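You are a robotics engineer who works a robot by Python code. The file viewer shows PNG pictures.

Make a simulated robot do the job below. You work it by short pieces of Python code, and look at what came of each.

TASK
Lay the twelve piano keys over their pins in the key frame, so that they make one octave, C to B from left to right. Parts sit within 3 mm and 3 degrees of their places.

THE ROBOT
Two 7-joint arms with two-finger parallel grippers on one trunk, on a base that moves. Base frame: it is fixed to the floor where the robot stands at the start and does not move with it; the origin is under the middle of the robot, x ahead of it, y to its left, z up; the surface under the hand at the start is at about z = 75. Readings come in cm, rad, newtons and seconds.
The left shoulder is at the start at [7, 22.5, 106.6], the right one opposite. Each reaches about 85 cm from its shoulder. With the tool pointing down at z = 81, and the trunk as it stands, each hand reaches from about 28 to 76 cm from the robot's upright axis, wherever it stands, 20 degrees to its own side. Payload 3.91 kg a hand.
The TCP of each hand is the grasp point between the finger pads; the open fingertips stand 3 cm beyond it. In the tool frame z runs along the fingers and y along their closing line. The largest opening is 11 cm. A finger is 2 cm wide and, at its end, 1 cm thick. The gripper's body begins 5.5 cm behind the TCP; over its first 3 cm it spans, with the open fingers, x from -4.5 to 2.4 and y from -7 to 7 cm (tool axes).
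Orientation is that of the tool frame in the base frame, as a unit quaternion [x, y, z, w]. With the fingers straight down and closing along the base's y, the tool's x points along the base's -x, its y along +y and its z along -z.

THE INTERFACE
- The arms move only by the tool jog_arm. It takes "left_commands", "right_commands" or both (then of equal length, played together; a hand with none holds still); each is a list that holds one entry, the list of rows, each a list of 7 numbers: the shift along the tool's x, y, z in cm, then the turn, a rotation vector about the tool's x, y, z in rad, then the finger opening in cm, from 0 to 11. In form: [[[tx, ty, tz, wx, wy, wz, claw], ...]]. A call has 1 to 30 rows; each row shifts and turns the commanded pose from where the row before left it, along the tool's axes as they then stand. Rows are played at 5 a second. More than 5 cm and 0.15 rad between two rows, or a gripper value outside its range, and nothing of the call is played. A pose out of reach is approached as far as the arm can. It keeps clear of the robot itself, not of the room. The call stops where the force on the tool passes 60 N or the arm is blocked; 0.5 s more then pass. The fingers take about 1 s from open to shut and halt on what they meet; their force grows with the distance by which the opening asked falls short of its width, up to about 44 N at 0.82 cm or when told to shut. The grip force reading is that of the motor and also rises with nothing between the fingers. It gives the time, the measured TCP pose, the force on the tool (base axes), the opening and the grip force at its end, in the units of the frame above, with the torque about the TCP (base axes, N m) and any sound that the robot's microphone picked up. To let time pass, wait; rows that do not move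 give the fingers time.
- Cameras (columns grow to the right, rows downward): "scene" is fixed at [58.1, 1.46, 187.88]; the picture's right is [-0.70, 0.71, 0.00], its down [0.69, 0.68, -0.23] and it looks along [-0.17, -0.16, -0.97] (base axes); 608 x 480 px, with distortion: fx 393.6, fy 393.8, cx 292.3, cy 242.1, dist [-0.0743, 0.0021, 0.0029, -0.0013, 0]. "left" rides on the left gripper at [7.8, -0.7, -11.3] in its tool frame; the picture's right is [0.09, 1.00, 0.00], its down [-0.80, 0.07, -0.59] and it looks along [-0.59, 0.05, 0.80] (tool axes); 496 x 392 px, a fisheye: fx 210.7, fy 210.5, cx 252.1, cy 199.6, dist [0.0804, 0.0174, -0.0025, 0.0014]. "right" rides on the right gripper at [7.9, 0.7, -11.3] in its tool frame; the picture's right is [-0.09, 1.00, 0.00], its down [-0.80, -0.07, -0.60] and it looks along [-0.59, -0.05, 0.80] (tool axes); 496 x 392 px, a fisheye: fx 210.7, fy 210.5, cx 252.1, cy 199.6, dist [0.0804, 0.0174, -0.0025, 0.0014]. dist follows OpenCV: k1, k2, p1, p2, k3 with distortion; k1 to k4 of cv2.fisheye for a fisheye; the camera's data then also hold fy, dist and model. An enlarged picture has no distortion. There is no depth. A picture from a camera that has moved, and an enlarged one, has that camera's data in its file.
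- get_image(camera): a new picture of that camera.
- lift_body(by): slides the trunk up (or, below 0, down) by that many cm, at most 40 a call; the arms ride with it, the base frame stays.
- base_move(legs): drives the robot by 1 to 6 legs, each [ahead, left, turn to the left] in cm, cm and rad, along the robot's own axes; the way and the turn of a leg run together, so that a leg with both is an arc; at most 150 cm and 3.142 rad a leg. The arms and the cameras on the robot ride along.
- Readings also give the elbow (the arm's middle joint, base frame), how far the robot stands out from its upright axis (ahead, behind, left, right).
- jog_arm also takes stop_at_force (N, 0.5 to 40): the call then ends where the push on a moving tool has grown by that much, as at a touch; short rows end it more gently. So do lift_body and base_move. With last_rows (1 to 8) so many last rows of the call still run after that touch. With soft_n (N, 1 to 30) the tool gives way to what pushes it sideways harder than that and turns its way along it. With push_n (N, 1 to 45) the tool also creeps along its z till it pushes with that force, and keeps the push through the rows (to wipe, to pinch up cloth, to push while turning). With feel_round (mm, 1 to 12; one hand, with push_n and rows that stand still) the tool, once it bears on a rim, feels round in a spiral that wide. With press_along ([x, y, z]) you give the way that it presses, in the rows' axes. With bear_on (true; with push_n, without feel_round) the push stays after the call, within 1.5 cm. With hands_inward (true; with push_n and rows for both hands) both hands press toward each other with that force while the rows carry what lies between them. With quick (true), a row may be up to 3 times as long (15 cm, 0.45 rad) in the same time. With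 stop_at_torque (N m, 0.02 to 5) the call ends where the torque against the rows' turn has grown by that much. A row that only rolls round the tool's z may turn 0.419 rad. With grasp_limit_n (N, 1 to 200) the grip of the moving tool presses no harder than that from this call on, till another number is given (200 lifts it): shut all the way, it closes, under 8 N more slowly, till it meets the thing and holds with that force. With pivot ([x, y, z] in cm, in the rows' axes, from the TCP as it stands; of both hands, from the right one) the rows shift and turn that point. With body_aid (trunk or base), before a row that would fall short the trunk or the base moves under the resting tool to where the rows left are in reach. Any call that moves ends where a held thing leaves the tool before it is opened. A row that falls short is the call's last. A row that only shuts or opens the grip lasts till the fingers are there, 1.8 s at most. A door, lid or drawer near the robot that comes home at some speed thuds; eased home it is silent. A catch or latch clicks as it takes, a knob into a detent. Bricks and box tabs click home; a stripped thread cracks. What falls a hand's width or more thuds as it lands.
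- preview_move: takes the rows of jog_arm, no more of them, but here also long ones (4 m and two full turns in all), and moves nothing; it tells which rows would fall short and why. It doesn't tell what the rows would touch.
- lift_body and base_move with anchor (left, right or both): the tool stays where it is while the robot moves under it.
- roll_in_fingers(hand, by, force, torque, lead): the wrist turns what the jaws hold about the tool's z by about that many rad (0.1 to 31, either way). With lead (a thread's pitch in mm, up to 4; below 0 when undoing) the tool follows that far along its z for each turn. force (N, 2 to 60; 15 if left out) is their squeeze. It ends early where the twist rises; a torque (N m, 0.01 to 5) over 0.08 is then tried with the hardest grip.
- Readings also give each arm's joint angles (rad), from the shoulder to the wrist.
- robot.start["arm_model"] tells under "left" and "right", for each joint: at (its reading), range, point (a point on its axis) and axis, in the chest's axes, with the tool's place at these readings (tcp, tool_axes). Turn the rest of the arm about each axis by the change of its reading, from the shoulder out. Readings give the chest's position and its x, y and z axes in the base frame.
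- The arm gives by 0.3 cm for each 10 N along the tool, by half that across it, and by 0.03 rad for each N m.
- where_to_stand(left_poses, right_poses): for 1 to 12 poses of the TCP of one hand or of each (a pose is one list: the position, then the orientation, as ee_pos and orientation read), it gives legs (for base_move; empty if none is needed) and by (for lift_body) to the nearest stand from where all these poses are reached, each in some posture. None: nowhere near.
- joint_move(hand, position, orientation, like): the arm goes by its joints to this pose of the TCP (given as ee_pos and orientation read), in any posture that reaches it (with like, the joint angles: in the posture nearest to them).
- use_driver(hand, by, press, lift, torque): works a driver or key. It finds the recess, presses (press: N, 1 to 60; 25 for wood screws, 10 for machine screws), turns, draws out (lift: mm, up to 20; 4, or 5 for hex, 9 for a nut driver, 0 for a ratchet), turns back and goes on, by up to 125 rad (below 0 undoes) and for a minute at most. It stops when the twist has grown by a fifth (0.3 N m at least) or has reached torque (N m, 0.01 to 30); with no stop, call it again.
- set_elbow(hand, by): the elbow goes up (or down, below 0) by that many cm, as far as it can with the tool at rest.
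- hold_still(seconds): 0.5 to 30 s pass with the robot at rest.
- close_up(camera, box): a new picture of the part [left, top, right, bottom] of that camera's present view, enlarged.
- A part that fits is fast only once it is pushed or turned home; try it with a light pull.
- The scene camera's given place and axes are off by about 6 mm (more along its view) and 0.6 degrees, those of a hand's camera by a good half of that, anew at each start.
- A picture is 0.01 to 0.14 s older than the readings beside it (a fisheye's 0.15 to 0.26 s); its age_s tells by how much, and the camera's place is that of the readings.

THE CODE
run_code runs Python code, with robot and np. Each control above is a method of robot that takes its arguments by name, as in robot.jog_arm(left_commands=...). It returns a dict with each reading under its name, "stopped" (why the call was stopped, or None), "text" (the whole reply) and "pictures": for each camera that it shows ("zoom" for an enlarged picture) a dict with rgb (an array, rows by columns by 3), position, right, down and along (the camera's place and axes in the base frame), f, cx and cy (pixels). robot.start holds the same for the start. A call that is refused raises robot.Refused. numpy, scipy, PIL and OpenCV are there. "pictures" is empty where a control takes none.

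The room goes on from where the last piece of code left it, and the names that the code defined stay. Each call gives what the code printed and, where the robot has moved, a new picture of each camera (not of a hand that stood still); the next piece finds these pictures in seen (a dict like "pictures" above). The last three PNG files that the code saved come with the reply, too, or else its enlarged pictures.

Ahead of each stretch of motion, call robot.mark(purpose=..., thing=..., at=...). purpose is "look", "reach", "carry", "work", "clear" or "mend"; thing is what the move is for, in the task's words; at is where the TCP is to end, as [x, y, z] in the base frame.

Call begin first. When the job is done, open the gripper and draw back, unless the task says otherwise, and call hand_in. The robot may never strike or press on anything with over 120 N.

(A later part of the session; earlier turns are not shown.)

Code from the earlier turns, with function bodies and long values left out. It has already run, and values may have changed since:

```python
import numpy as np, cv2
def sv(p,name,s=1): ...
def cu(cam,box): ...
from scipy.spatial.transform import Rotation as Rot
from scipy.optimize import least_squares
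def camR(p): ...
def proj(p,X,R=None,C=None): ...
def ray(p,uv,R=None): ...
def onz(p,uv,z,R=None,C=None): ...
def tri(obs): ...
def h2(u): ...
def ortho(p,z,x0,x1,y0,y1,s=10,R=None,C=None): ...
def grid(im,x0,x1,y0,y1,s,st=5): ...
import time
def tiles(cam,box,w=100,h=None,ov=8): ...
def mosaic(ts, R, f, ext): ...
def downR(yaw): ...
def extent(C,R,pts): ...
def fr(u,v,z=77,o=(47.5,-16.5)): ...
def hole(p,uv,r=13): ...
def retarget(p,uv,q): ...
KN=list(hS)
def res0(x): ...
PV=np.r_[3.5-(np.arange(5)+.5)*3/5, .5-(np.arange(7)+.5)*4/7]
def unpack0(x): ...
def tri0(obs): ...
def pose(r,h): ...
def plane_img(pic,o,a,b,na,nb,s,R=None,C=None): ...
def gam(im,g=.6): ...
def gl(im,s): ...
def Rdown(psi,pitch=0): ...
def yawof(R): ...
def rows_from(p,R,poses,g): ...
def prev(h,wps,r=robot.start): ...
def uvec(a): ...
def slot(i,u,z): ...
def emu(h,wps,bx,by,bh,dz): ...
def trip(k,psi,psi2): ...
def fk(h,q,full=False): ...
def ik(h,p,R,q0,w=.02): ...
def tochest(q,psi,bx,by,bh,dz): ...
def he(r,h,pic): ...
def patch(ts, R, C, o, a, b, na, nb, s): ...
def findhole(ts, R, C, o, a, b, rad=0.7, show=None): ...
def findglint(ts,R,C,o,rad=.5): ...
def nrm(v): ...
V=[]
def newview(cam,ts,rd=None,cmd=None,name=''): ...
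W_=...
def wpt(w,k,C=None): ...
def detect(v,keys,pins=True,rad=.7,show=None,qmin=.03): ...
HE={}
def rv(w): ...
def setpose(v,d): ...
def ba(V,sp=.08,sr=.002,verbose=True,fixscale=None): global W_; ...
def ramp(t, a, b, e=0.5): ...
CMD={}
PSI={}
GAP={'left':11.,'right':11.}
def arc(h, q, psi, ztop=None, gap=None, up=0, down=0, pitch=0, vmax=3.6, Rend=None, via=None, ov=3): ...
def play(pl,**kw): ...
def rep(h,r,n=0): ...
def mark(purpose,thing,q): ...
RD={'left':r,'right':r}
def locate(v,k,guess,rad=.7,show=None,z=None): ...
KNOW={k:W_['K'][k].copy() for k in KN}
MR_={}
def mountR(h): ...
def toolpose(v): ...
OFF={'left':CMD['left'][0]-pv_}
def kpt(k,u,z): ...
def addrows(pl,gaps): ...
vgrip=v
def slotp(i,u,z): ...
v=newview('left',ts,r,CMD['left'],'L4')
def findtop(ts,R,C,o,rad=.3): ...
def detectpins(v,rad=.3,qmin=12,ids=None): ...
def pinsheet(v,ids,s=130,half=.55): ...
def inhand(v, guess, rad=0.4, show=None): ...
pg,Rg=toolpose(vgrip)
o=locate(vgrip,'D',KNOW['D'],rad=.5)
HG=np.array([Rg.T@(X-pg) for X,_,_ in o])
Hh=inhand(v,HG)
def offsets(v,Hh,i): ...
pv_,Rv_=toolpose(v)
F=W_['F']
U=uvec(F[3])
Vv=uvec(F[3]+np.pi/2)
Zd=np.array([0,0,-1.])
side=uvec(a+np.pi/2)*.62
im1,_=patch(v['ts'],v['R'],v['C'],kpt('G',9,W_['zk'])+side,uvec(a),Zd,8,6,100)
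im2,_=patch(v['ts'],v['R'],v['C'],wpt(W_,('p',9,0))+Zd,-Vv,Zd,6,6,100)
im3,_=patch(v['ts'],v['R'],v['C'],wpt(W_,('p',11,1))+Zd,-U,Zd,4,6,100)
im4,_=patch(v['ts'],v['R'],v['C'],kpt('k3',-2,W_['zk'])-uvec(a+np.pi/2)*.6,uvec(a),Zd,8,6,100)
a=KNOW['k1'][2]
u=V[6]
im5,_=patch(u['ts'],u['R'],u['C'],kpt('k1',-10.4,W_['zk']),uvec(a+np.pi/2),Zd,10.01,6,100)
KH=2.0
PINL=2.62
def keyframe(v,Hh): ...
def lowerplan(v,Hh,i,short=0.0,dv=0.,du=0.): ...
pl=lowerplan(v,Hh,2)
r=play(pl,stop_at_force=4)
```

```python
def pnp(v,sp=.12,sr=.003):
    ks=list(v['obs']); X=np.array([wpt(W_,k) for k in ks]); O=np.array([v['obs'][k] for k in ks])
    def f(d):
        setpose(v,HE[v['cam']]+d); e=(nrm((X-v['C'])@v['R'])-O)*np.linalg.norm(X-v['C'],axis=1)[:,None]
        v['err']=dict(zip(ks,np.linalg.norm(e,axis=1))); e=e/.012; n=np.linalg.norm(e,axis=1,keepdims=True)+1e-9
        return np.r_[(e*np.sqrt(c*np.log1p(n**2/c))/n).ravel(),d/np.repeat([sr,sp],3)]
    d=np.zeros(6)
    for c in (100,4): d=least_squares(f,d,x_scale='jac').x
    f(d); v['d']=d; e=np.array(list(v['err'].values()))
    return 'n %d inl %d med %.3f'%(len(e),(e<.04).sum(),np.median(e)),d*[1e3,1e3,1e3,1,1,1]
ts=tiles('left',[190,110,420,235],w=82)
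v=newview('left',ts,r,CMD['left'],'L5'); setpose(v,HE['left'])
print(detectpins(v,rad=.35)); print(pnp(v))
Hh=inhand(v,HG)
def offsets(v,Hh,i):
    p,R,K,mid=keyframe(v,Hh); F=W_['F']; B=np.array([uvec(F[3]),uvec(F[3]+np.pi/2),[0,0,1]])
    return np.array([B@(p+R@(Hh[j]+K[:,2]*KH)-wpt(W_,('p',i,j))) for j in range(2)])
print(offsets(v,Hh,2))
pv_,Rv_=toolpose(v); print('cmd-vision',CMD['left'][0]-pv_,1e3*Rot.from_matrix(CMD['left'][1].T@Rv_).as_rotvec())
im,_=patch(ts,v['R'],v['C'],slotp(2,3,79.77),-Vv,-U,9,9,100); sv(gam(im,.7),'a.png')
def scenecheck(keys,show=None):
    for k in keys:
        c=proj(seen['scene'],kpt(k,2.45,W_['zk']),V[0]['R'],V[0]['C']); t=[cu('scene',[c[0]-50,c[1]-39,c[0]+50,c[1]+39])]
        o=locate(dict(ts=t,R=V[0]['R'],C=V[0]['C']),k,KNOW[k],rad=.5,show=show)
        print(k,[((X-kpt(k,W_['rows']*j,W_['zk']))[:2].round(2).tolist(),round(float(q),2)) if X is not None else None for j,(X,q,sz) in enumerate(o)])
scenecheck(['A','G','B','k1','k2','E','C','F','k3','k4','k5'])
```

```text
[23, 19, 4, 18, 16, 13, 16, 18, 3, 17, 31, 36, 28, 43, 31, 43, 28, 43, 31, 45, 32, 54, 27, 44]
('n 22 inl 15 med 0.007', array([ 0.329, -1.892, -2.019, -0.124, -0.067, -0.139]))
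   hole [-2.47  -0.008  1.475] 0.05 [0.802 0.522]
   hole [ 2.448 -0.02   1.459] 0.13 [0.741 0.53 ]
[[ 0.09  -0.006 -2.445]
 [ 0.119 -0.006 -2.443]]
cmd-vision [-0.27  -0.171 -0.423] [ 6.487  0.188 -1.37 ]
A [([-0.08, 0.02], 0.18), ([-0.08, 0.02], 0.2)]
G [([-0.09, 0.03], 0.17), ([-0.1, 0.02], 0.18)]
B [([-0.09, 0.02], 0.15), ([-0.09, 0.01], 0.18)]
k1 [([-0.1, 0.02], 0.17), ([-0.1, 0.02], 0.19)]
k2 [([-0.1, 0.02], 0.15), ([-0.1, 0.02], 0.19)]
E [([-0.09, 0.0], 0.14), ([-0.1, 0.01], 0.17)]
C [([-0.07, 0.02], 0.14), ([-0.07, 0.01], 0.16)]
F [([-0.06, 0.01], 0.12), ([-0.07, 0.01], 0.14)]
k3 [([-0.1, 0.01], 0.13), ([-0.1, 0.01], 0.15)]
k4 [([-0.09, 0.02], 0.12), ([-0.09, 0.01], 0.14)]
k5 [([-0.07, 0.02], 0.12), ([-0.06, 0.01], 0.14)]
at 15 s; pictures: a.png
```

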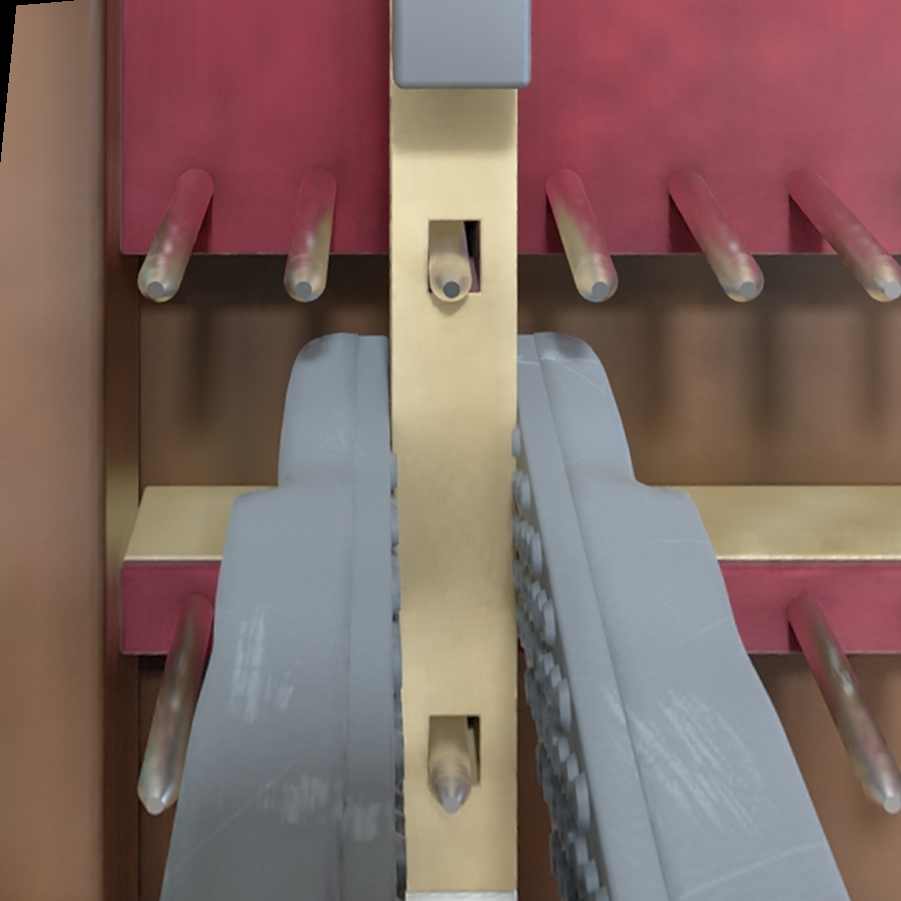

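```python
for k in KN:
    if k!='D': KNOW[k]=W_['K'][k].copy()
ONMAT=[k for k in KN if k!='D']; PLACED={2:'D'}
NAME={k:'piano key '+k for k in 'CDEFGAB'}; NAME.update({k:'black piano key' for k in KN if k[0]=='k'})
def release(h,k,gap=1.75,lift=(.5,1.2,1.3,.8)):
    p,R=CMD[h]; poses=[(p,R)]+[(p+[0,0,z],R) for z in np.cumsum(lift)]
    mark('clear',NAME[k],poses[-1][0])
    return play(dict(h=h,rows=rows_from(p,R,poses,gap),end=poses[-1],psi=PSI[h],gap=gap))
GU={k:(-2.7 if k[0]=='k' else 2.44) for k in KN}
GZ={k:(3.2 if k[0]=='k' else 1.5) for k in KN}      # TCP height over the key's wooden top
def near(a,ref): return a+2*np.pi*np.round((ref-a)/(2*np.pi))
def reach(h,k,psiref,ztop=86.2,**kw):
    q=kpt(k,GU[k],W_['zk']+max(5.0,GZ[k]+2.6))+OFF[h]
    pl=arc(h,q,near(KNOW[k][2],np.radians(psiref)),ztop=ztop,gap=2.7,ov=3,vmax=4.4,**kw)
    mark('reach',NAME[k],q); return play(pl)
r=release('left','D')
r=reach('left','A',68)
```

```text
left rows 5 t 16.6 stopped None pos [ 51.03 -13.33  84.92] off [-0.201 -0.107  0.133] rot mrad [ 4.071 -0.551 -0.975] 
   F [0.3, -0.9, 0.2] T [0.03, 0.03, 0.02] gap 1.72 0.1 q [2.054, 0.162, -2.128, 1.45, -1.162, 0.525, -0.307] chest z 106.6
    {"left joints allow a turn about the tool's z of": [2.967, -3.316]}
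left rows 13 t 20.3 stopped None pos [69.88 13.06 81.89] off [0.053 0.026 0.088] rot mrad [-2.179 -3.906 -4.599] 
   F [-0.7, 0.1, -0.2] T [-0.01, 0.02, 0.01] gap 2.64 0.1 q [1.904, 0.604, -2.244, 1.031, -1.285, 0.478, 0.405] chest z 106.52
    {"left joints allow a turn about the tool's z of": [3.491, -2.618]}
at 20 s; pictures: scene, left
```

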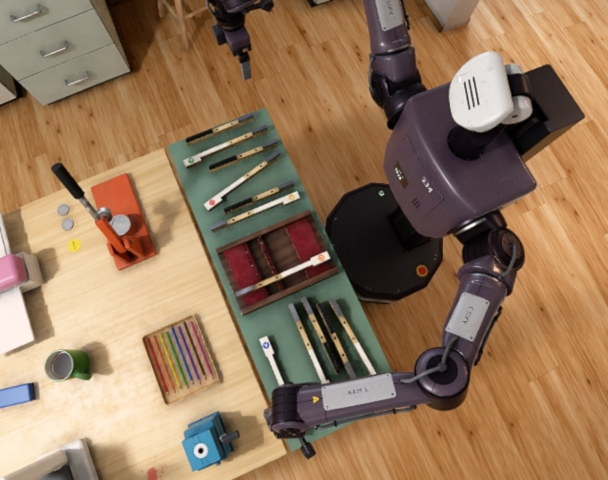

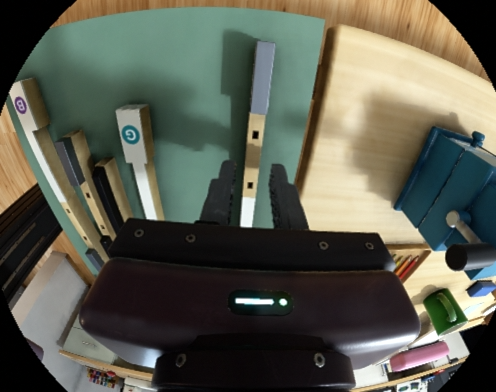

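```python
def autotiles(cam,pts,w=82,m=12):
    pic=robot.get_image(camera=cam)['pictures'][cam]; R=camR(pic)@rv(HE[cam][:3]); C=pic['position']+camR(pic)@HE[cam][3:]
    uv=proj(pic,np.array(pts),R,C); uv=[a for a in uv if 15<a[1]<240 and np.hypot(a[0]-252,a[1]-200)<215]
    out=[]
    while uv:
        uv.sort(key=lambda a:a[0]); grp=[uv[0]]
        for a in uv[1:]:
            if (np.ptp(np.array(grp+[a]),axis=0)<=w-2*m).all(): grp.append(a)
        c=(np.min(grp,0)+np.max(grp,0))/2; x=int(np.clip(c[0]-w/2,0,496-w)); y=int(np.clip(c[1]-w/2,0,392-w))
        out.append(cu(cam,[x,y,x+w,y+w])); uv=[a for a in uv if not any(a is g for g in grp)]
    return out
def look_key(h,k):
    ts=autotiles(h,[wpt(W_,(n,j)) for n in ONMAT for j in range(2)])
    v=newview(h,ts,RD[h],CMD[h],h[0].upper()+'pre'+k); setpose(v,HE[h])
    detect(v,ONMAT,pins=False,rad=.7); print(list(v['obs'])); print(pnp(v)); print({n:round(float(e),3) for n,e in v['err'].items()})
    p,R=toolpose(v); print('cmd-vision',CMD[h][0]-p,1e3*Rot.from_matrix(CMD[h][1].T@R).as_rotvec())
    print('grasp point in tool axes',R.T@(kpt(k,GU[k],W_['zk']+GZ[k])-p))
    return v
def frameshot(name='b.png',z=79.85):
    t=tiles('scene',[215,208,345,318],w=80)
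    F=W_['F']; im,_=patch(t,V[0]['R'],V[0]['C'],np.r_[F[:2],z]-uvec(F[3])*2,uvec(F[3]-np.pi/2),-uvec(F[3]),24,32,32); im=im.astype(np.uint8).copy()
    sv(im,name); return t
v=look_key('left','A'); t=frameshot()
```

```text
[('A', 0), ('A', 1), ('k2', 0), ('k2', 1), ('B', 0), ('B', 1)]
('n 6 inl 6 med 0.002', array([ 1.561, -0.106, -0.658,  0.095, -0.094, -0.084]))
{('A', 0): 0.001, ('A', 1): 0.001, ('k2', 0): 0.002, ('k2', 1): 0.002, ('B', 0): 0.007, ('B', 1): 0.002}
cmd-vision [-0.04  -0.342 -0.277] [-3.393 -4.178 -3.487]
grasp point in tool axes [-0.082 -0.007  3.537]
at 20 s; pictures: b.png
```

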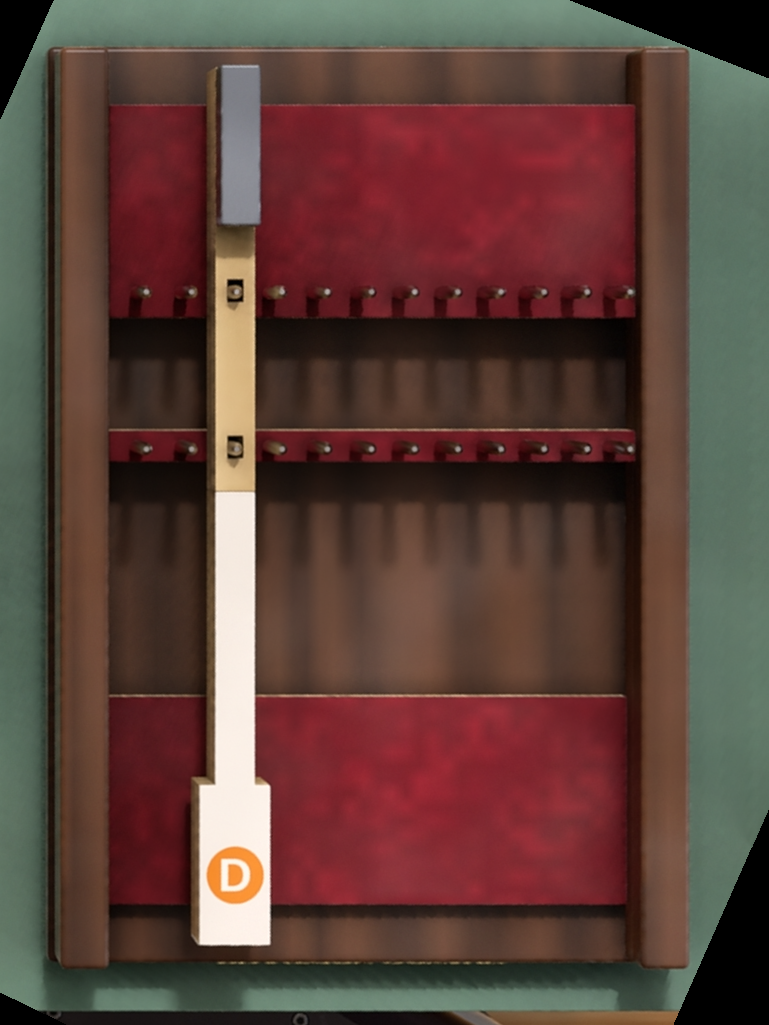

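```python
def grasp(h,k,v,gz=None):
    p,R=toolpose(v); p0,R0=CMD[h]; Rt=Rdown(KNOW[k][2]); dR=Rot.from_matrix(R.T@Rt).as_rotvec()
    dp=kpt(k,GU[k],W_['zk']+(GZ[k] if gz is None else gz))-p
    assert np.linalg.norm(dp[:2])<.7 and np.linalg.norm(dR)<.03,(dp,dR)
    dR[:2]*=.5
    t=np.arange(1,5); poses=[(p0+dp*[a,a,b],R0@rv(dR*a)) for a,b in zip(ramp(t,0,2),ramp(t,0,4))]
    pl=dict(h=h,rows=rows_from(p0,R0,poses,GAP[h]),end=poses[-1],psi=PSI[h]-dR[2],gap=GAP[h])
    mark('reach',NAME[k],pl['end'][0]); return play(addrows(pl,[0]))
def look_grip(h,k):
    others=[n for n in ONMAT if n!=k]
    ts=autotiles(h,[wpt(W_,(n,j)) for n in others for j in range(2)]+[kpt(k,u,W_['zk']) for u in (0,4.9,8,11.5)])
    v=newview(h,ts,RD[h],CMD[h],h[0].upper()+'grip'+k); setpose(v,HE[h])
    detect(v,others,pins=False,rad=.7); print(list(v['obs']))
    if len(v['obs'])<3: detect(v,[k],pins=False,rad=.7)
    print(pnp(v))
    p,R=toolpose(v); print('cmd-vision',CMD[h][0]-p,1e3*Rot.from_matrix(CMD[h][1].T@R).as_rotvec())
    o=locate(v,k,KNOW[k],rad=.6); X=np.array([a[0] for a in o]); s=W_['rows']/np.linalg.norm(X[1]-X[0])
    print('scale',s,[a[2] for a in o]); X=v['C']+(X-v['C'])*s
    H=(X-p)@R; print('holes in hand',H.ravel()); return v,H
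def carry(h,k,i,H,psiref,off,ztop=86.4,clear=1.1,**kw):
    F=W_['F']; q=slotp(i,W_['rows']/2-H[:,0].mean(),F[2]+clear+KH+H[:,2].mean())+off
    pl=arc(h,q,near(F[3],np.radians(psiref)),ztop=ztop+H[:,2].mean()-1.5,up=2,down=1,ov=2,vmax=4.2,**kw)
    mark('carry',NAME[k],q); r=play(pl); ONMAT.remove(k); return r
def look_hover(h,k,i,H):
    ts=autotiles(h,[wpt(W_,(n,j)) for n in ONMAT for j in range(2)]+[wpt(W_,('p',n,j)) for n in range(12) for j in range(2)]+[slotp(i,u,83.5) for u in (0,4.9,8,11.5)])
    v=newview(h,ts,RD[h],CMD[h],h[0].upper()+'hov'+k); setpose(v,HE[h])
    detect(v,ONMAT,pins=False,rad=.7)
    if len(v['obs'])>=4: print('keys only',pnp(v))
    ids=[(n,j) for n in range(12) for j in range(2) if n!=i and (j==1 or k[0]=='k' or abs(n-i)>2)]
    detectpins(v,rad=.35,qmin=18,ids=ids); pnp(v); detectpins(v,rad=.1,qmin=14,ids=ids); print(pnp(v))
    p,R=toolpose(v); print('cmd-vision',CMD[h][0]-p,1e3*Rot.from_matrix(CMD[h][1].T@R).as_rotvec())
    Hh=inhand(v,H); print('slip',(Hh-H).ravel()); print('mouths - pin tops',offsets(v,Hh,i).ravel())
    sv(np.vstack([pinsheet(v,[(n,j) for n in range(12)],s=100) for j in (1,0)]),'a.png')
    return v,Hh
VX=[v]
r=grasp('left','A',v); assert 1.0<r['left_finger_gap']<1.3
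vg,HG=look_grip('left','A'); assert np.abs(HG-[[-2.44,0,1.5],[2.44,0,1.5]]).max()<.35
r=carry('left','A',9,HG,-21,np.array([-.2,-.24,-.28]))
v,Hh=look_hover('left','A',9,HG)
```

```text
left rows 5 t 22.4 stopped None pos [69.88 12.84 78.36] off [ 0.083 -0.102  0.094] rot mrad [-3.888 -5.985  1.904] 
   F [0.0, -0.4, -0.2] T [0.06, -0.05, -0.01] gap 1.13 44.3 q [1.831, 0.602, -2.234, 1.025, -1.225, 0.445, 0.419] chest z 106.52
    {"left joints allow a turn about the tool's z of": [3.491, -2.618]}
[('k2', 0), ('k2', 1), ('B', 0), ('B', 1)]
('n 4 inl 4 med 0.005', array([ 1.585,  0.924, -1.495,  0.019, -0.042, -0.046]))
cmd-vision [ 0.053 -0.183 -0.222] [-2.458 -6.356  1.82 ]
scale 1.0030994856012714 [array([0.706, 0.499]), array([0.713, 0.512])]
holes in hand [-2.287  0.011  1.495  2.602 -0.012  1.474]
left rows 17 t 27.0 stopped None pos [ 47.45 -22.14  84.63] off [-0.199 -0.076 -0.062] rot mrad [ 2.329  1.603 -1.573] 
   F [0.1, -1.0, -0.1] T [-0.03, -0.01, 0.01] gap 1.13 44.0 q [2.009, -0.11, -2.103, 1.222, -1.161, 0.599, -0.222] chest z 106.53
    {"left joints allow a turn about the tool's z of": [2.269, -3.316]}
keys only ('n 19 inl 19 med 0.004', array([ 0.412,  0.921, -3.246, -0.18 , -0.108,  0.066]))
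('n 37 inl 31 med 0.009', array([-0.745,  0.605, -3.275, -0.164, -0.138,  0.068]))
cmd-vision [-0.167  0.027 -0.229] [ 1.317  0.749 -3.426]
   hole [-2.276  0.005  1.495] 0.19 [0.703 0.509]
   hole [ 2.613 -0.019  1.474] 0.31 [0.714 0.511]
slip [ 0.011 -0.006 -0.     0.011 -0.006 -0.   ]
mouths - pin tops [ 0.087 -0.269  1.037  0.087 -0.229  1.061]
at 27 s; pictures: scene, left, a.png
```

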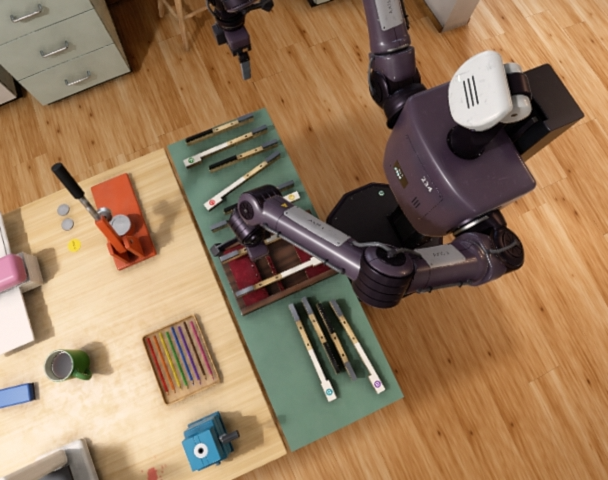

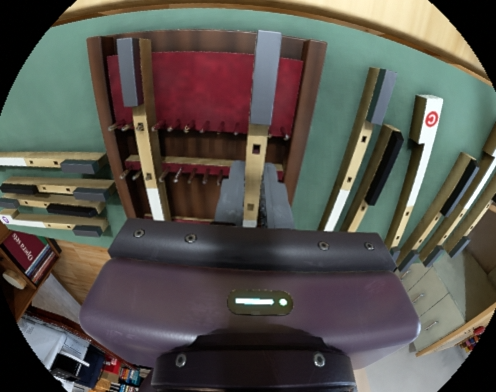

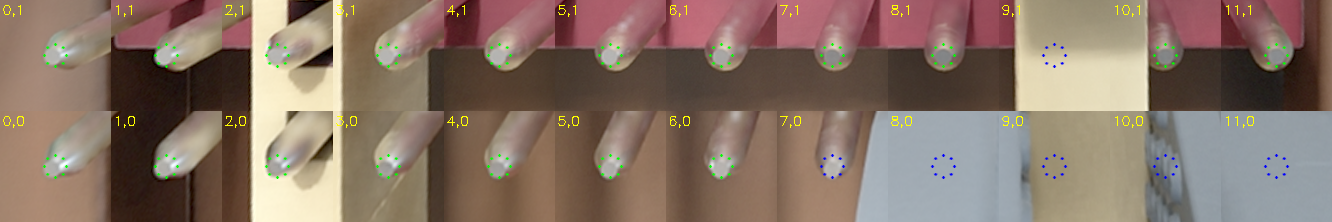

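```python
def look_seat(h,k,i,H):
    ts=autotiles(h,[wpt(W_,(n,j)) for n in ONMAT[:] for j in range(2)]+[wpt(W_,('p',n,j)) for n in range(12) for j in range(2)])
    v=newview(h,ts,RD[h],CMD[h],h[0].upper()+'seat'+k); setpose(v,HE[h])
    detect(v,ONMAT,pins=False,rad=.7)
    if len(v['obs'])>=4: pnp(v)
    ids=[(n,j) for n in range(12) for j in range(2) if n!=i and (j==1 or k[0]=='k' or abs(n-i)>2)]
    detectpins(v,rad=.35,qmin=18,ids=ids); pnp(v); detectpins(v,rad=.1,qmin=14,ids=ids); print(pnp(v))
    p,R=toolpose(v); print('cmd-vision',CMD[h][0]-p,1e3*Rot.from_matrix(CMD[h][1].T@R).as_rotvec())
    o=offsets(v,H,i); print('mouths - pin tops',o.ravel())
    F=W_['F']; im,_=patch(ts,v['R'],v['C'],slotp(i,3,79.85),uvec(F[3]-np.pi/2),-uvec(F[3]),9,8,80); sv(gam(im,.7),'c.png')
    return v,o
def lower(h,k,i,v,Hh,**kw):
    pl=lowerplan(v,Hh,i,**kw); mark('carry',NAME[k],pl['end'][0]); return play(pl,stop_at_force=4)
VX+=[vg,v]
r=lower('left','A',9,v,Hh)
vs,o=look_seat('left','A',9,Hh)
```

```text
shift u,v,z [-0.069  0.255 -3.668] turn mrad [-1.302 -5.02   8.238] clear of pins 1.05
left rows 11 t 29.5 stopped None pos [ 47.54 -21.84  81.06] off [-0.135 -0.039  0.036] rot mrad [ 1.318  5.015 -1.583] 
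   F [0.8, -1.6, -0.9] T [-0.03, 0.05, 0.03] gap 1.13 44.2 q [1.941, -0.106, -2.124, 1.23, -1.119, 0.536, -0.215] chest z 106.53
    {"left joints allow a turn about the tool's z of": [3.142, -3.316]}
('n 31 inl 24 med 0.014', array([ 4.268,  0.996, -0.284, -0.217,  0.063, -0.32 ]))
cmd-vision [-0.175 -0.083 -0.453] [ 0.418  8.981 -3.943]
mouths - pin tops [-0.004  0.1   -2.415 -0.003  0.103 -2.374]
at 30 s; pictures: scene, left, c.png
```

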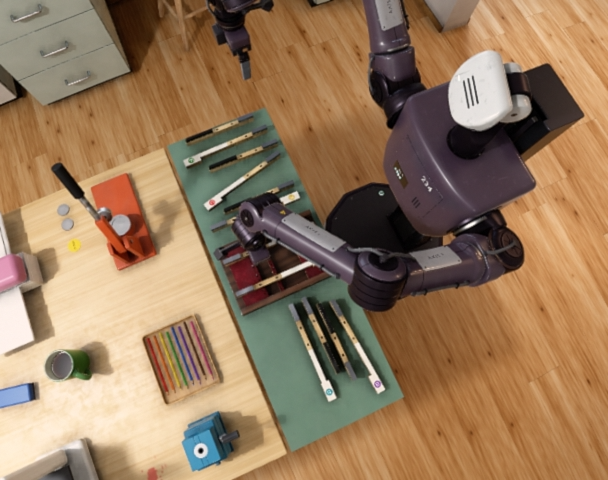

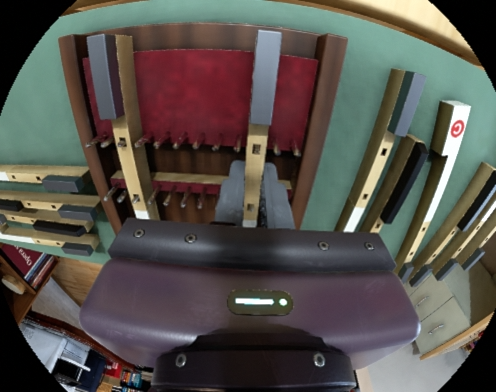

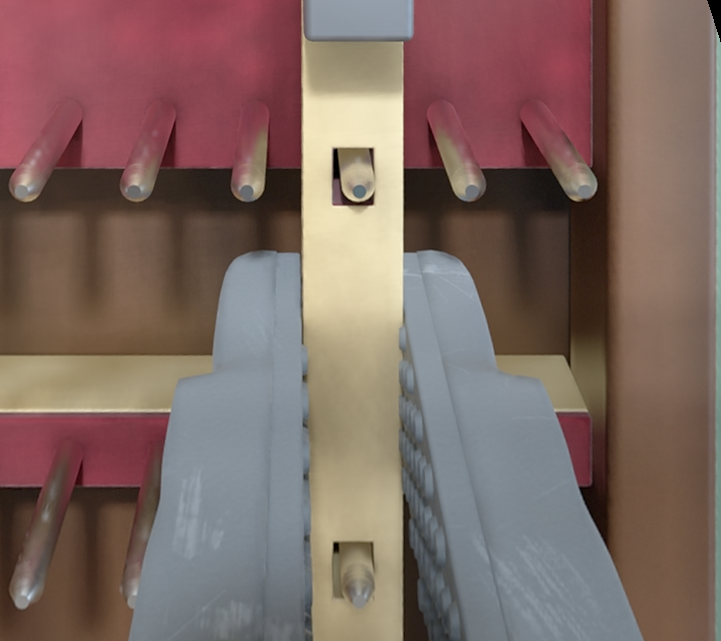

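```python
PLACED[9]='A'
OFF['left']=np.array([0,-.25,-.25])
r=release('left','A')
r=reach('left','G',-111)
v=look_key('left','G'); t=frameshot()
def framecheck(t):
    vs=newview('scene',t); vs['R'],vs['C']=V[0]['R'],V[0]['C']; F=W_['F']; B=np.array([uvec(F[3]),uvec(F[3]+np.pi/2)]); out=[]
    for i in range(12):
        if i in PLACED: continue
        for j in range(2):
            X,q=findglint(t,vs['R'],vs['C'],wpt(W_,('p',i,j)),.3)
            if X is not None and q>50: out.append(B@(X-wpt(W_,('p',i,j))))
    if out: print('frame shift u,v',np.median(out,0),len(out))
def whitespans(t,u,z=79.85,R=None,C=None):
    F=W_['F']; s=100; R=V[0]['R'] if R is None else R; C=V[0]['C'] if C is None else C
    im,_=patch(t,R,C,np.r_[F[:2],z]+uvec(F[3])*u,uvec(F[3]-np.pi/2),-uvec(F[3]),20,.5,s)
    pr=im[...,2].mean(0); hi=np.percentile(pr,97); m=pr>.68*hi; d=np.diff(np.r_[0,m,0].astype(int))
    return [(round(10-(a-.5)/s,2),round(10-(b-.5)/s,2)) for a,b in zip(np.nonzero(d==1)[0].tolist(),np.nonzero(d==-1)[0].tolist()) if b-a>50]
framecheck(t)
print('pins v',PV*W_['W'],'head bounds',(3.5-np.arange(8))*W_['W'])
for u in (-2,-10,-11,-15.1): print(u,whitespans(t,u))
```

```text
left rows 5 t 31.4 stopped None pos [ 47.45 -21.89  84.97] off [-0.225 -0.089  0.146] rot mrad [ 3.283  4.644 -1.588] 
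   F [-0.6, 0.5, 0.7] T [-0.04, 0.03, -0.01] gap 1.74 0.0 q [2.012, -0.098, -2.093, 1.236, -1.173, 0.593, -0.234] chest z 106.53
    {"left joints allow a turn about the tool's z of": [3.142, -3.316]}
left rows 13 t 34.6 stopped None pos [54.87  4.04 81.76] off [-0.07   0.015 -0.032] rot mrad [-0.607  4.432  2.827] 
   F [-0.3, 0.3, 0.0] T [0.02, -0.01, -0.01] gap 2.63 0.1 q [2.091, 0.665, -2.241, 1.742, -1.173, 0.34, -2.136] chest z 106.57
    {"left joints allow a turn about the tool's z of": [0.873, -5.236]}
[('G', 0), ('G', 1), ('k1', 1), ('k2', 0), ('B', 0), ('B', 1)]
('n 6 inl 6 med 0.004', array([-1.175,  0.574, -2.281,  0.02 ,  0.196,  0.048]))
{('G', 0): 0.006, ('G', 1): 0.003, ('k1', 1): 0.002, ('k2', 0): 0.004, ('B', 0): 0.004, ('B', 1): 0.007}
cmd-vision [-0.046 -0.022 -0.244] [-1.156 -0.546 -1.152]
grasp point in tool axes [-0.194  0.121  3.494]
frame shift u,v [-0.    -0.007] 20
pins v [ 7.508  6.101  4.693  3.285  1.877  0.503 -0.838 -2.179 -3.52  -4.86  -6.201 -7.542] head bounds [ 8.212  5.866  3.52   1.173 -1.173 -3.52  -5.866 -8.212]
-2 [(5.29, 4.04), (-4.18, -5.4)]
-10 [(5.29, 4.05), (-4.16, -5.39)]
-11 [(5.78, 3.58), (-3.51, -5.71)]
-15.1 [(5.78, 3.58), (-3.51, -5.71)]
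at 35 s; pictures: scene, left, b.png
```

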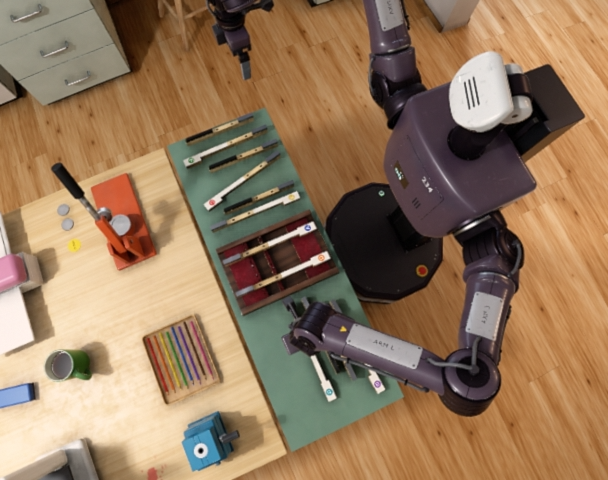

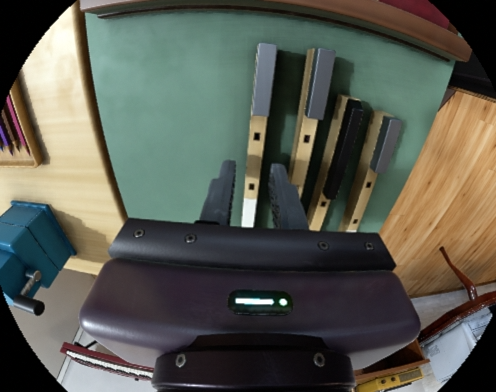

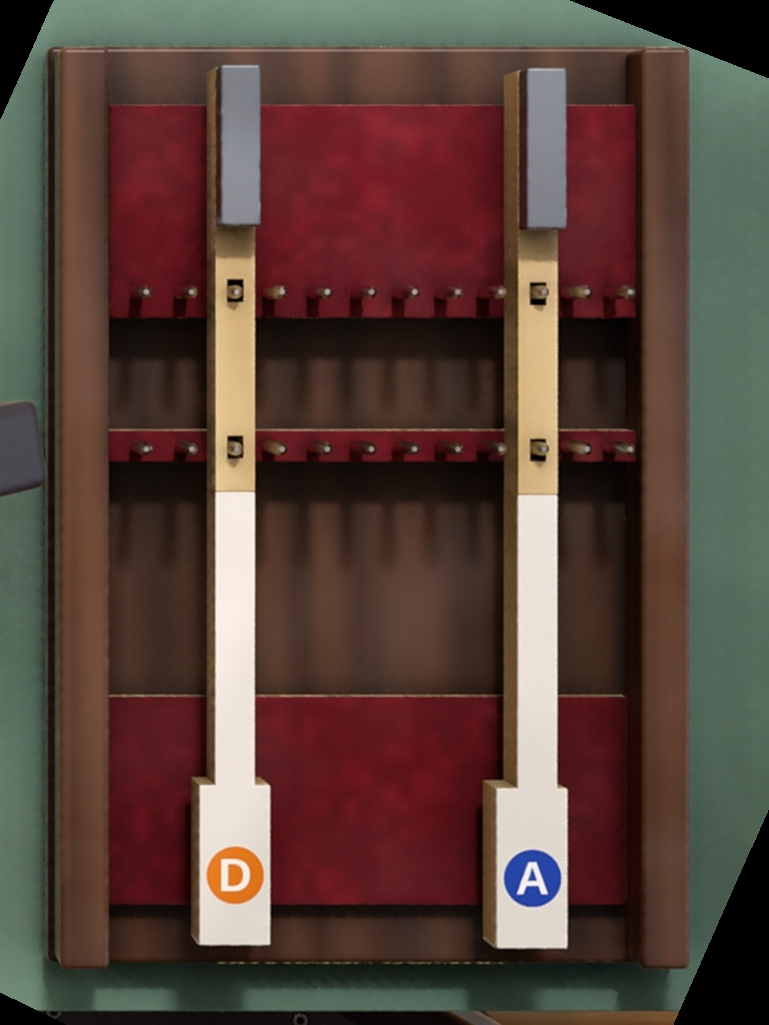

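```python
VX+=[vs,v]
r=grasp('left','G',v); assert 1.0<r['left_finger_gap']<1.3
vg,HG=look_grip('left','G'); assert np.abs(HG-[[-2.44,0,1.5],[2.44,0,1.5]]).max()<.35
r=carry('left','G',7,HG,-21,np.array([-.18,-.1,-.25]))
v,Hh=look_hover('left','G',7,HG)
```

```text
left rows 5 t 36.4 stopped None pos [54.81  4.36 78.38] off [-0.084  0.107  0.082] rot mrad [-2.835  3.033  1.674] 
   F [-0.8, 0.0, 0.2] T [-0.06, -0.04, -0.04] gap 1.18 44.6 q [1.981, 0.686, -2.201, 1.721, -1.166, 0.258, -2.155] chest z 106.54
    {"left joints allow a turn about the tool's z of": [0.873, -5.236]}
[('k1', 0), ('k1', 1), ('k2', 0), ('B', 0), ('B', 1)]
('n 5 inl 4 med 0.004', array([-0.231, -0.08 , -1.226, -0.015,  0.113,  0.035]))
cmd-vision [-0.032 -0.029 -0.312] [-2.359  0.152  0.   ]
scale 0.9981638287070527 [array([0.708, 0.47 ]), array([0.715, 0.507])]
holes in hand [-2.424 -0.017  1.543  2.465 -0.015  1.545]
left rows 16 t 39.9 stopped None pos [ 48.61 -19.47  84.89] off [-0.145 -0.002  0.108] rot mrad [-3.206  4.66   4.689] 
   F [-0.3, -0.2, -1.9] T [0.0, -0.02, 0.01] gap 1.18 44.2 q [1.991, -0.002, -2.047, 1.299, -1.213, 0.524, -0.272] chest z 106.53
    {"left joints allow a turn about the tool's z of": [3.142, -3.316]}
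keys only ('n 16 inl 16 med 0.003', array([-0.08 , -0.915, -3.382, -0.147,  0.004, -0.196]))
('n 33 inl 29 med 0.009', array([-2.461, -0.993, -3.445, -0.146, -0.061, -0.19 ]))
cmd-vision [-0.161 -0.064 -0.472] [-1.585  3.734  0.619]
   hole [-2.42  -0.     1.543] 0.2 [0.704 0.508]
   hole [ 2.466 -0.013  1.545] 0.31 [0.71  0.511]
slip [0.004 0.017 0.    0.002 0.003 0.   ]
mouths - pin tops [ 0.012 -0.044  1.314  0.009 -0.034  1.33 ]
at 40 s; pictures: scene, left, a.png
```

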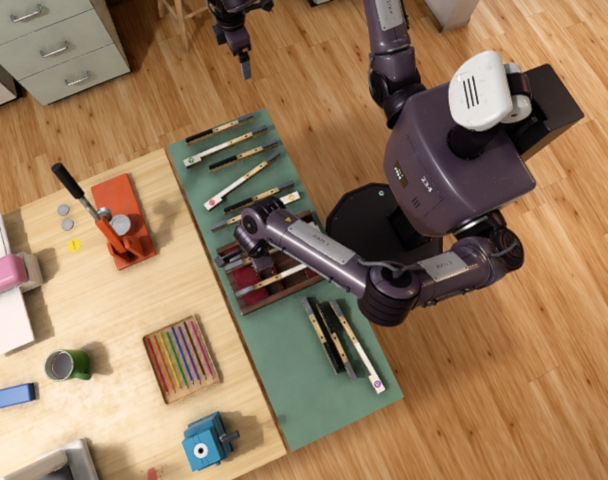

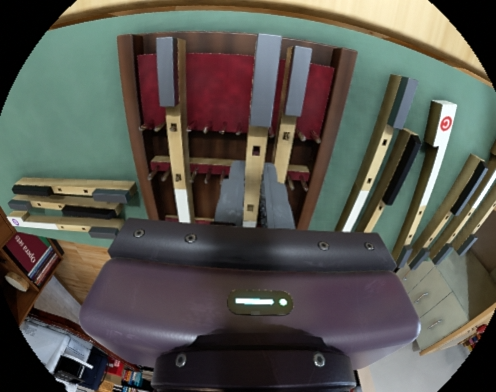

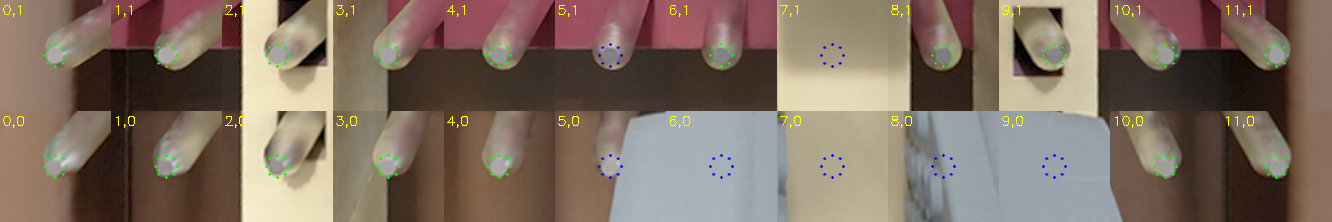

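```python
VX+=[vg,v]
for u in VX+V:
    for k,e in u.get('err',{}).items():
        if e>.05: u['obs'].pop(k,None)
V+=[u for u in VX if 'hov' in u['name'] or 'seat' in u['name']]; VX=[]
t0=time.time(); ba(V,sp=.1); print(time.time()-t0)
print(1e3*Rot.from_matrix(MR_['left'].T@mountR('left')).as_rotvec())
F=W_['F']; B=np.array([uvec(F[3]),uvec(F[3]+np.pi/2)])
for u in V:
    s=u['name']
    for j in range(2):
        e=[]
        for k,d in u['obs'].items():
            if k[0]=='p' and k[2]==j:
                X=wpt(W_,k); D=u['R']@d; e.append(B@(u['C']+D*(X[2]-u['C'][2])/D[2]-X))
        if e: s+=' row%d %s'%(j,np.median(e,0))
    print(s)
print(offsets(v,Hh,7))
sv(cu('scene',[290,225,350,285]),'a.png',1.5)
```

```text
scene [-0.682 10.453 -7.029 -0.32   0.015  1.287] sd [0.502 0.826 1.554 0.091 0.072 0.175]
left [ 0.569 -0.251 -0.473 -0.122 -0.144 -0.441] sd [0.776 1.134 1.409 0.045 0.093 0.109]
right [-5.706 -1.494 -0.211 -0.039 -0.015 -0.151] sd [1.397 1.546 1.695 0.106 0.116 0.123]
frame [ 47.386 -16.515  80.282  -0.366   2.352   4.902  76.916  -0.367   0.8  ] sd [0.039 0.039 0.147 0.002 0.004 0.009 0.15  0.4   0.4  ]
S0 43 med 0.005 max 0.012 [0. 0. 0. 0. 0. 0.]
L0 44 med 0.006 max 0.017 [-0.297  0.029 -0.258  0.144  0.005 -0.138]
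R0 33 med 0.009 max 0.062 [-0.678 -0.799 -1.322  0.098  0.085 -0.081]
S1 34 med 0.005 max 0.010 [0. 0. 0. 0. 0. 0.]
L1 48 med 0.008 max 0.027 [-0.527  0.038  2.774 -0.147  0.027  0.055]
R1 12 med 0.004 max 0.008 [-1.417  0.252  1.245 -0.109 -0.09   0.04 ]
L2 6 med 0.003 max 0.006 [ 0.415  0.194  0.97  -0.021 -0.022  0.16 ]
S2 33 med 0.005 max 0.010 [0. 0. 0. 0. 0. 0.]
L3 3 med 0.003 max 0.003 [ 0.033  1.442 -0.641  0.067 -0.092 -0.004]
L4 29 med 0.007 max 0.028 [-0.827 -1.993  1.336  0.088  0.041 -0.005]
LhovA 31 med 0.007 max 0.035 [-0.622  0.604 -2.413 -0.048 -0.091  0.15 ]
LseatA 24 med 0.019 max 0.036 [ 3.472  0.714  0.611 -0.083  0.082 -0.222]
LhovG 30 med 0.006 max 0.052 [-1.448 -1.108 -2.549 -0.031  0.011 -0.114]
8.263808965682983
[ 0.725  0.649 -0.665]
S0 row0 [-0.006  0.005] row1 [-0.001  0.004]
L0 row0 [0.006 0.   ] row1 [ 0.015 -0.004]
R0 row0 [-0.009 -0.056] row1 [-0.012 -0.036]
S1 row0 [-0.003  0.002] row1 [-0.004  0.001]
L1 row0 [0.005 0.009] row1 [0.022 0.013]
R1
L2
S2 row0 [-0.003  0.003] row1 [-0.004  0.002]
L3
L4 row0 [-0.023 -0.01 ] row1 [-0.002 -0.005]
LhovA row0 [-0.025  0.024] row1 [-0.005  0.005]
LseatA row0 [ 0.022 -0.024] row1 [ 0.008 -0.037]
LhovG row0 [-0.022 -0.008] row1 [-0.007 -0.   ]
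[[ 0.035 -0.044  1.36 ]
 [ 0.019 -0.034  1.384]]
at 40 s; pictures: a.png
```

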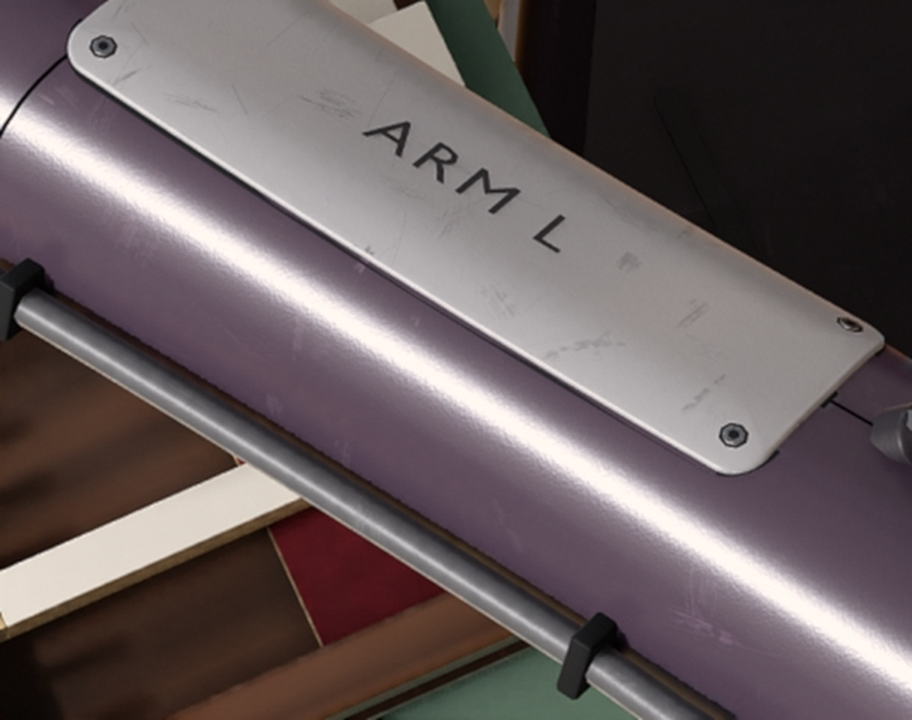

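```python
print([t['position'] for t in vs['ts']])
V=[u for u in V if 'seat' not in u['name']]; ba(V,sp=.1,verbose=False,fixscale=4.896); print(W_['F'],W_['W'],W_['zk'])
for k in ONMAT: KNOW[k]=W_['K'][k].copy()
def lowerplan(v,Hh,i,short=-.1,dv=0.,du=0.,head=0.,headend=0.,dvend=None):
    h=v['cam']; p,R,K,mid=keyframe(v,Hh); F=W_['F']; dvend=dv if dvend is None else dvend
    def aim(hd,dv):
        Rt=Rdown(F[3]-(hd-dv)/17.95)@K.T; pt=slotp(i,W_['rows']/2+du,F[2]-PINL+short)+uvec(F[3]+np.pi/2)*dv-Rt@mid
        return pt-p,Rot.from_matrix(R.T@Rt).as_rotvec()
    dp,dR=aim(head,dv); dp2,dR2=aim(headend,dvend); clear=(p+R@mid)[2]-F[2]
    print('shift u,v,z',np.array([dp@uvec(F[3]),dp@uvec(F[3]+np.pi/2),dp[2]]),'turn mrad',dR*1e3,'clear of pins',round(clear,2))
    assert np.linalg.norm(dp[:2])<.6 and clear>.4
    D=-dp[2]; zs=[]; z=0
    while z<D-1e-6:
        st=.32 if z<clear+.7 else .48
        if not zs: st=.2
        if D-z<.6: st=min(st,.3)
        z=min(D,z+st)
        if D-z<.08: z=D
        zs.append(z)
    p0,R0=CMD[h]; poses=[]
    for z in zs:
        s=min(1,z/max(.2,clear-.4)); e=np.clip((z-clear-1.3)/max(.3,D-clear-1.6),0,1)
        poses.append((p0+np.r_[(dp*s+(dp2-dp)*e)[:2],-z],R0@rv(dR*s+(dR2-dR)*e)))
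    return dict(h=h,rows=rows_from(p0,R0,poses,GAP[h]),end=poses[-1],psi=PSI[h]-dR2[2],gap=GAP[h])
r=lower('left','G',7,v,Hh,head=.1,headend=-.05)
time.sleep(.4)
vs,o=look_seat('left','G',7,Hh)
print([t['position'] for t in vs['ts']])
```

```text
[array([ 55.02, -24.02,  92.37]), array([ 55.02, -24.02,  92.37]), array([ 55.02, -24.02,  92.37]), array([ 55.02, -24.02,  92.37]), array([ 55.02, -24.02,  92.37]), array([ 55.02, -24.02,  92.37]), array([ 55.02, -24.02,  92.37]), array([ 55.02, -24.02,  92.37]), array([ 55.02, -24.02,  92.37]), array([ 55.02, -24.02,  92.37]), array([ 55.02, -24.02,  92.37])]
[ 47.406 -16.502  80.354  -0.366] 2.349519687343684 76.9780984698165
shift u,v,z [ 0.002  0.036 -4.062] turn mrad [ 1.508 -5.294  7.676] clear of pins 1.34
left rows 12 t 42.8 stopped stopped in row 12 (left hand): the force on the tool changed by as much as was asked; the commanded pose now lies on the row's line, as far along as the tool got pos [ 48.61 -19.44  81.24] off [-0.159 -0.004  0.52 ] rot mrad [1.682 0.631 3.399] 
   F [-0.3, 0.1, -0.1] T [-0.06, -0.04, -0.05] gap 1.18 44.0 q [1.92, -0.017, -2.075, 1.278, -1.176, 0.476, -0.271] chest z 106.53
    {"left joints allow a turn about the tool's z of": [3.142, -3.316], 'stopped in row 12 (left hand)': "the force on the tool changed by as much as was asked; the commanded pose now lies on the row's line, as far along as the tool got"}
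('n 31 inl 25 med 0.019', array([ 5.454,  0.278, -1.115, -0.145,  0.111, -0.105]))
cmd-vision [-0.135 -0.06  -0.704] [1.859 7.002 1.767]
mouths - pin tops [ 0.012  0.048 -2.477  0.002  0.056 -2.471]
[array([ 56.23, -21.71,  92.47]), array([ 56.23, -21.71,  92.47]), array([ 56.23, -21.71,  92.47]), array([ 56.23, -21.71,  92.47]), array([ 56.23, -21.71,  92.47]), array([ 56.23, -21.71,  92.47]), array([ 56.23, -21.71,  92.47]), array([ 56.23, -21.71,  92.47]), array([ 56.23, -21.71,  92.47]), array([ 56.23, -21.71,  92.47])]
at 43 s; pictures: scene, left, c.png
```

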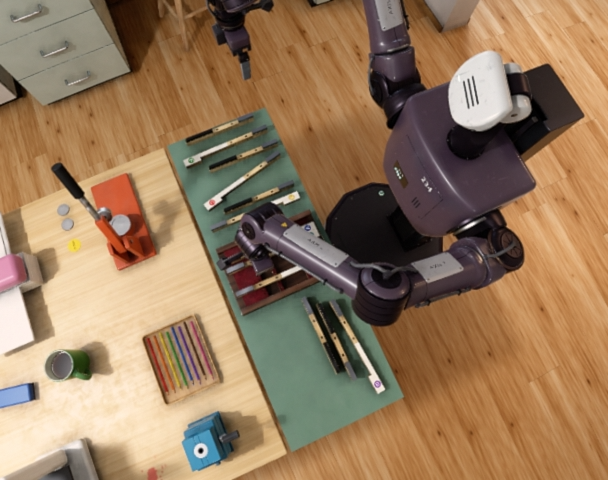

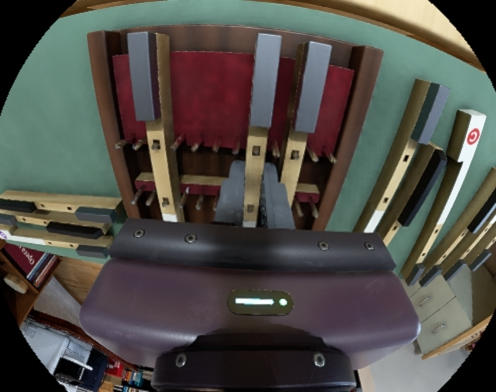

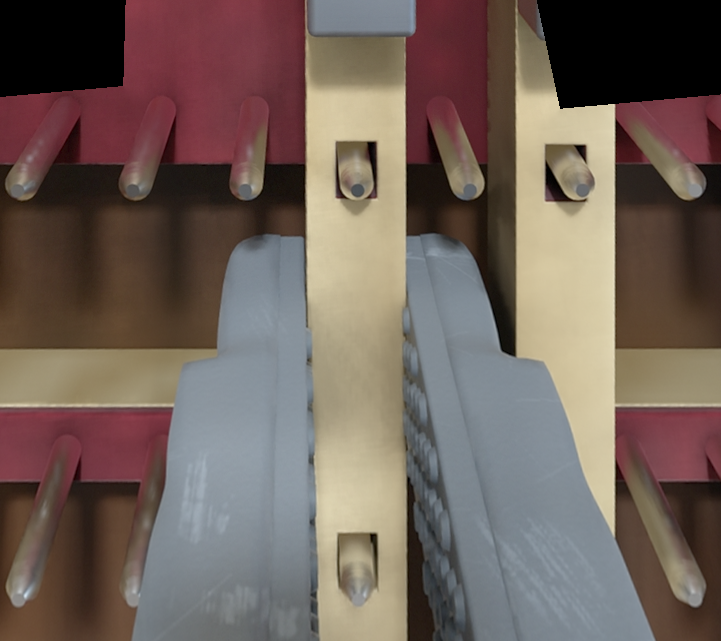

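```python
print({k:round(float(e),3) for k,e in vs['err'].items()})
def resync(h,dz=.1):
    p,R=pose(RD[h],h); CMD[h]=(np.r_[CMD[h][0][:2],p[2]-dz],CMD[h][1])
resync('left')
PLACED[7]='G'
OFF['left']=np.array([-.04,-.05,-.22])
r=release('left','G',gap=1.7)
r=reach('left','B',-106)
v=look_key('left','B'); t=frameshot(); framecheck(t)
for u in (-2,-10,-11,-15.1): print(u,whitespans(t,u))
```

```text
{('k1', 0): 0.024, ('k1', 1): 0.036, ('k2', 0): 0.013, ('k2', 1): 0.009, ('B', 0): 0.014, ('B', 1): 0.011, ('E', 0): 0.022, ('E', 1): 0.014, ('k3', 0): 0.023, ('C', 0): 0.004, ('C', 1): 0.009, ('k4', 0): 0.011, ('k4', 1): 0.004, ('F', 0): 0.025, ('F', 1): 0.009, ('k5', 1): 0.024, ('p', 0, 0): 0.012, ('p', 0, 1): 0.015, ('p', 1, 0): 0.031, ('p', 1, 1): 0.003, ('p', 2, 0): 0.024, ('p', 2, 1): 0.025, ('p', 3, 0): 0.015, ('p', 3, 1): 0.019, ('p', 4, 0): 0.015, ('p', 6, 1): 0.075, ('p', 8, 1): 0.116, ('p', 10, 0): 0.072, ('p', 10, 1): 0.056, ('p', 11, 0): 0.068, ('p', 11, 1): 0.057}
left rows 5 t 44.7 stopped None pos [ 48.72 -19.38  85.17] off [-0.049  0.056  0.23 ] rot mrad [ 1.324 -1.334  5.368] 
   F [-0.4, 0.0, 0.2] T [0.0, -0.02, 0.0] gap 1.74 0.0 q [1.988, -0.01, -2.047, 1.272, -1.234, 0.538, -0.295] chest z 106.53
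    {"left joints allow a turn about the tool's z of": [3.142, -3.316]}
left rows 12 t 47.6 stopped None pos [44.79 11.82 81.77] off [-0.34   0.034  0.012] rot mrad [-1.204  1.597  5.017] 
   F [1.5, -0.2, 1.0] T [0.0, -0.02, 0.01] gap 2.66 0.2 q [2.304, 1.0, -2.363, 2.231, -1.227, 0.204, -1.941] chest z 106.52
    {"left joints allow a turn about the tool's z of": [1.047, -4.887]}
[('k1', 0), ('k1', 1), ('k2', 0), ('k2', 1), ('B', 0), ('B', 1)]
('n 6 inl 6 med 0.004', array([ 0.624,  1.918, -5.485, -0.071,  0.028, -0.004]))
{('k1', 0): 0.004, ('k1', 1): 0.003, ('k2', 0): 0.002, ('k2', 1): 0.003, ('B', 0): 0.008, ('B', 1): 0.007}
cmd-vision [ 0.293  0.135 -0.272] [ 0.995  3.679 -2.747]
grasp point in tool axes [-0.282 -0.266  3.551]
frame shift u,v [ 0.001 -0.007] 18
-2 [(5.29, 4.05), (-1.49, -2.72), (-4.18, -5.4)]
-10 [(5.3, 4.07), (-1.47, -2.71), (-4.16, -5.39)]
-11 [(5.79, 3.58), (-1.16, -3.38), (-3.51, -5.71)]
-15.1 [(5.79, 3.58), (-1.15, -3.38), (-3.51, -5.71)]
at 48 s; pictures: scene, left, b.png
```

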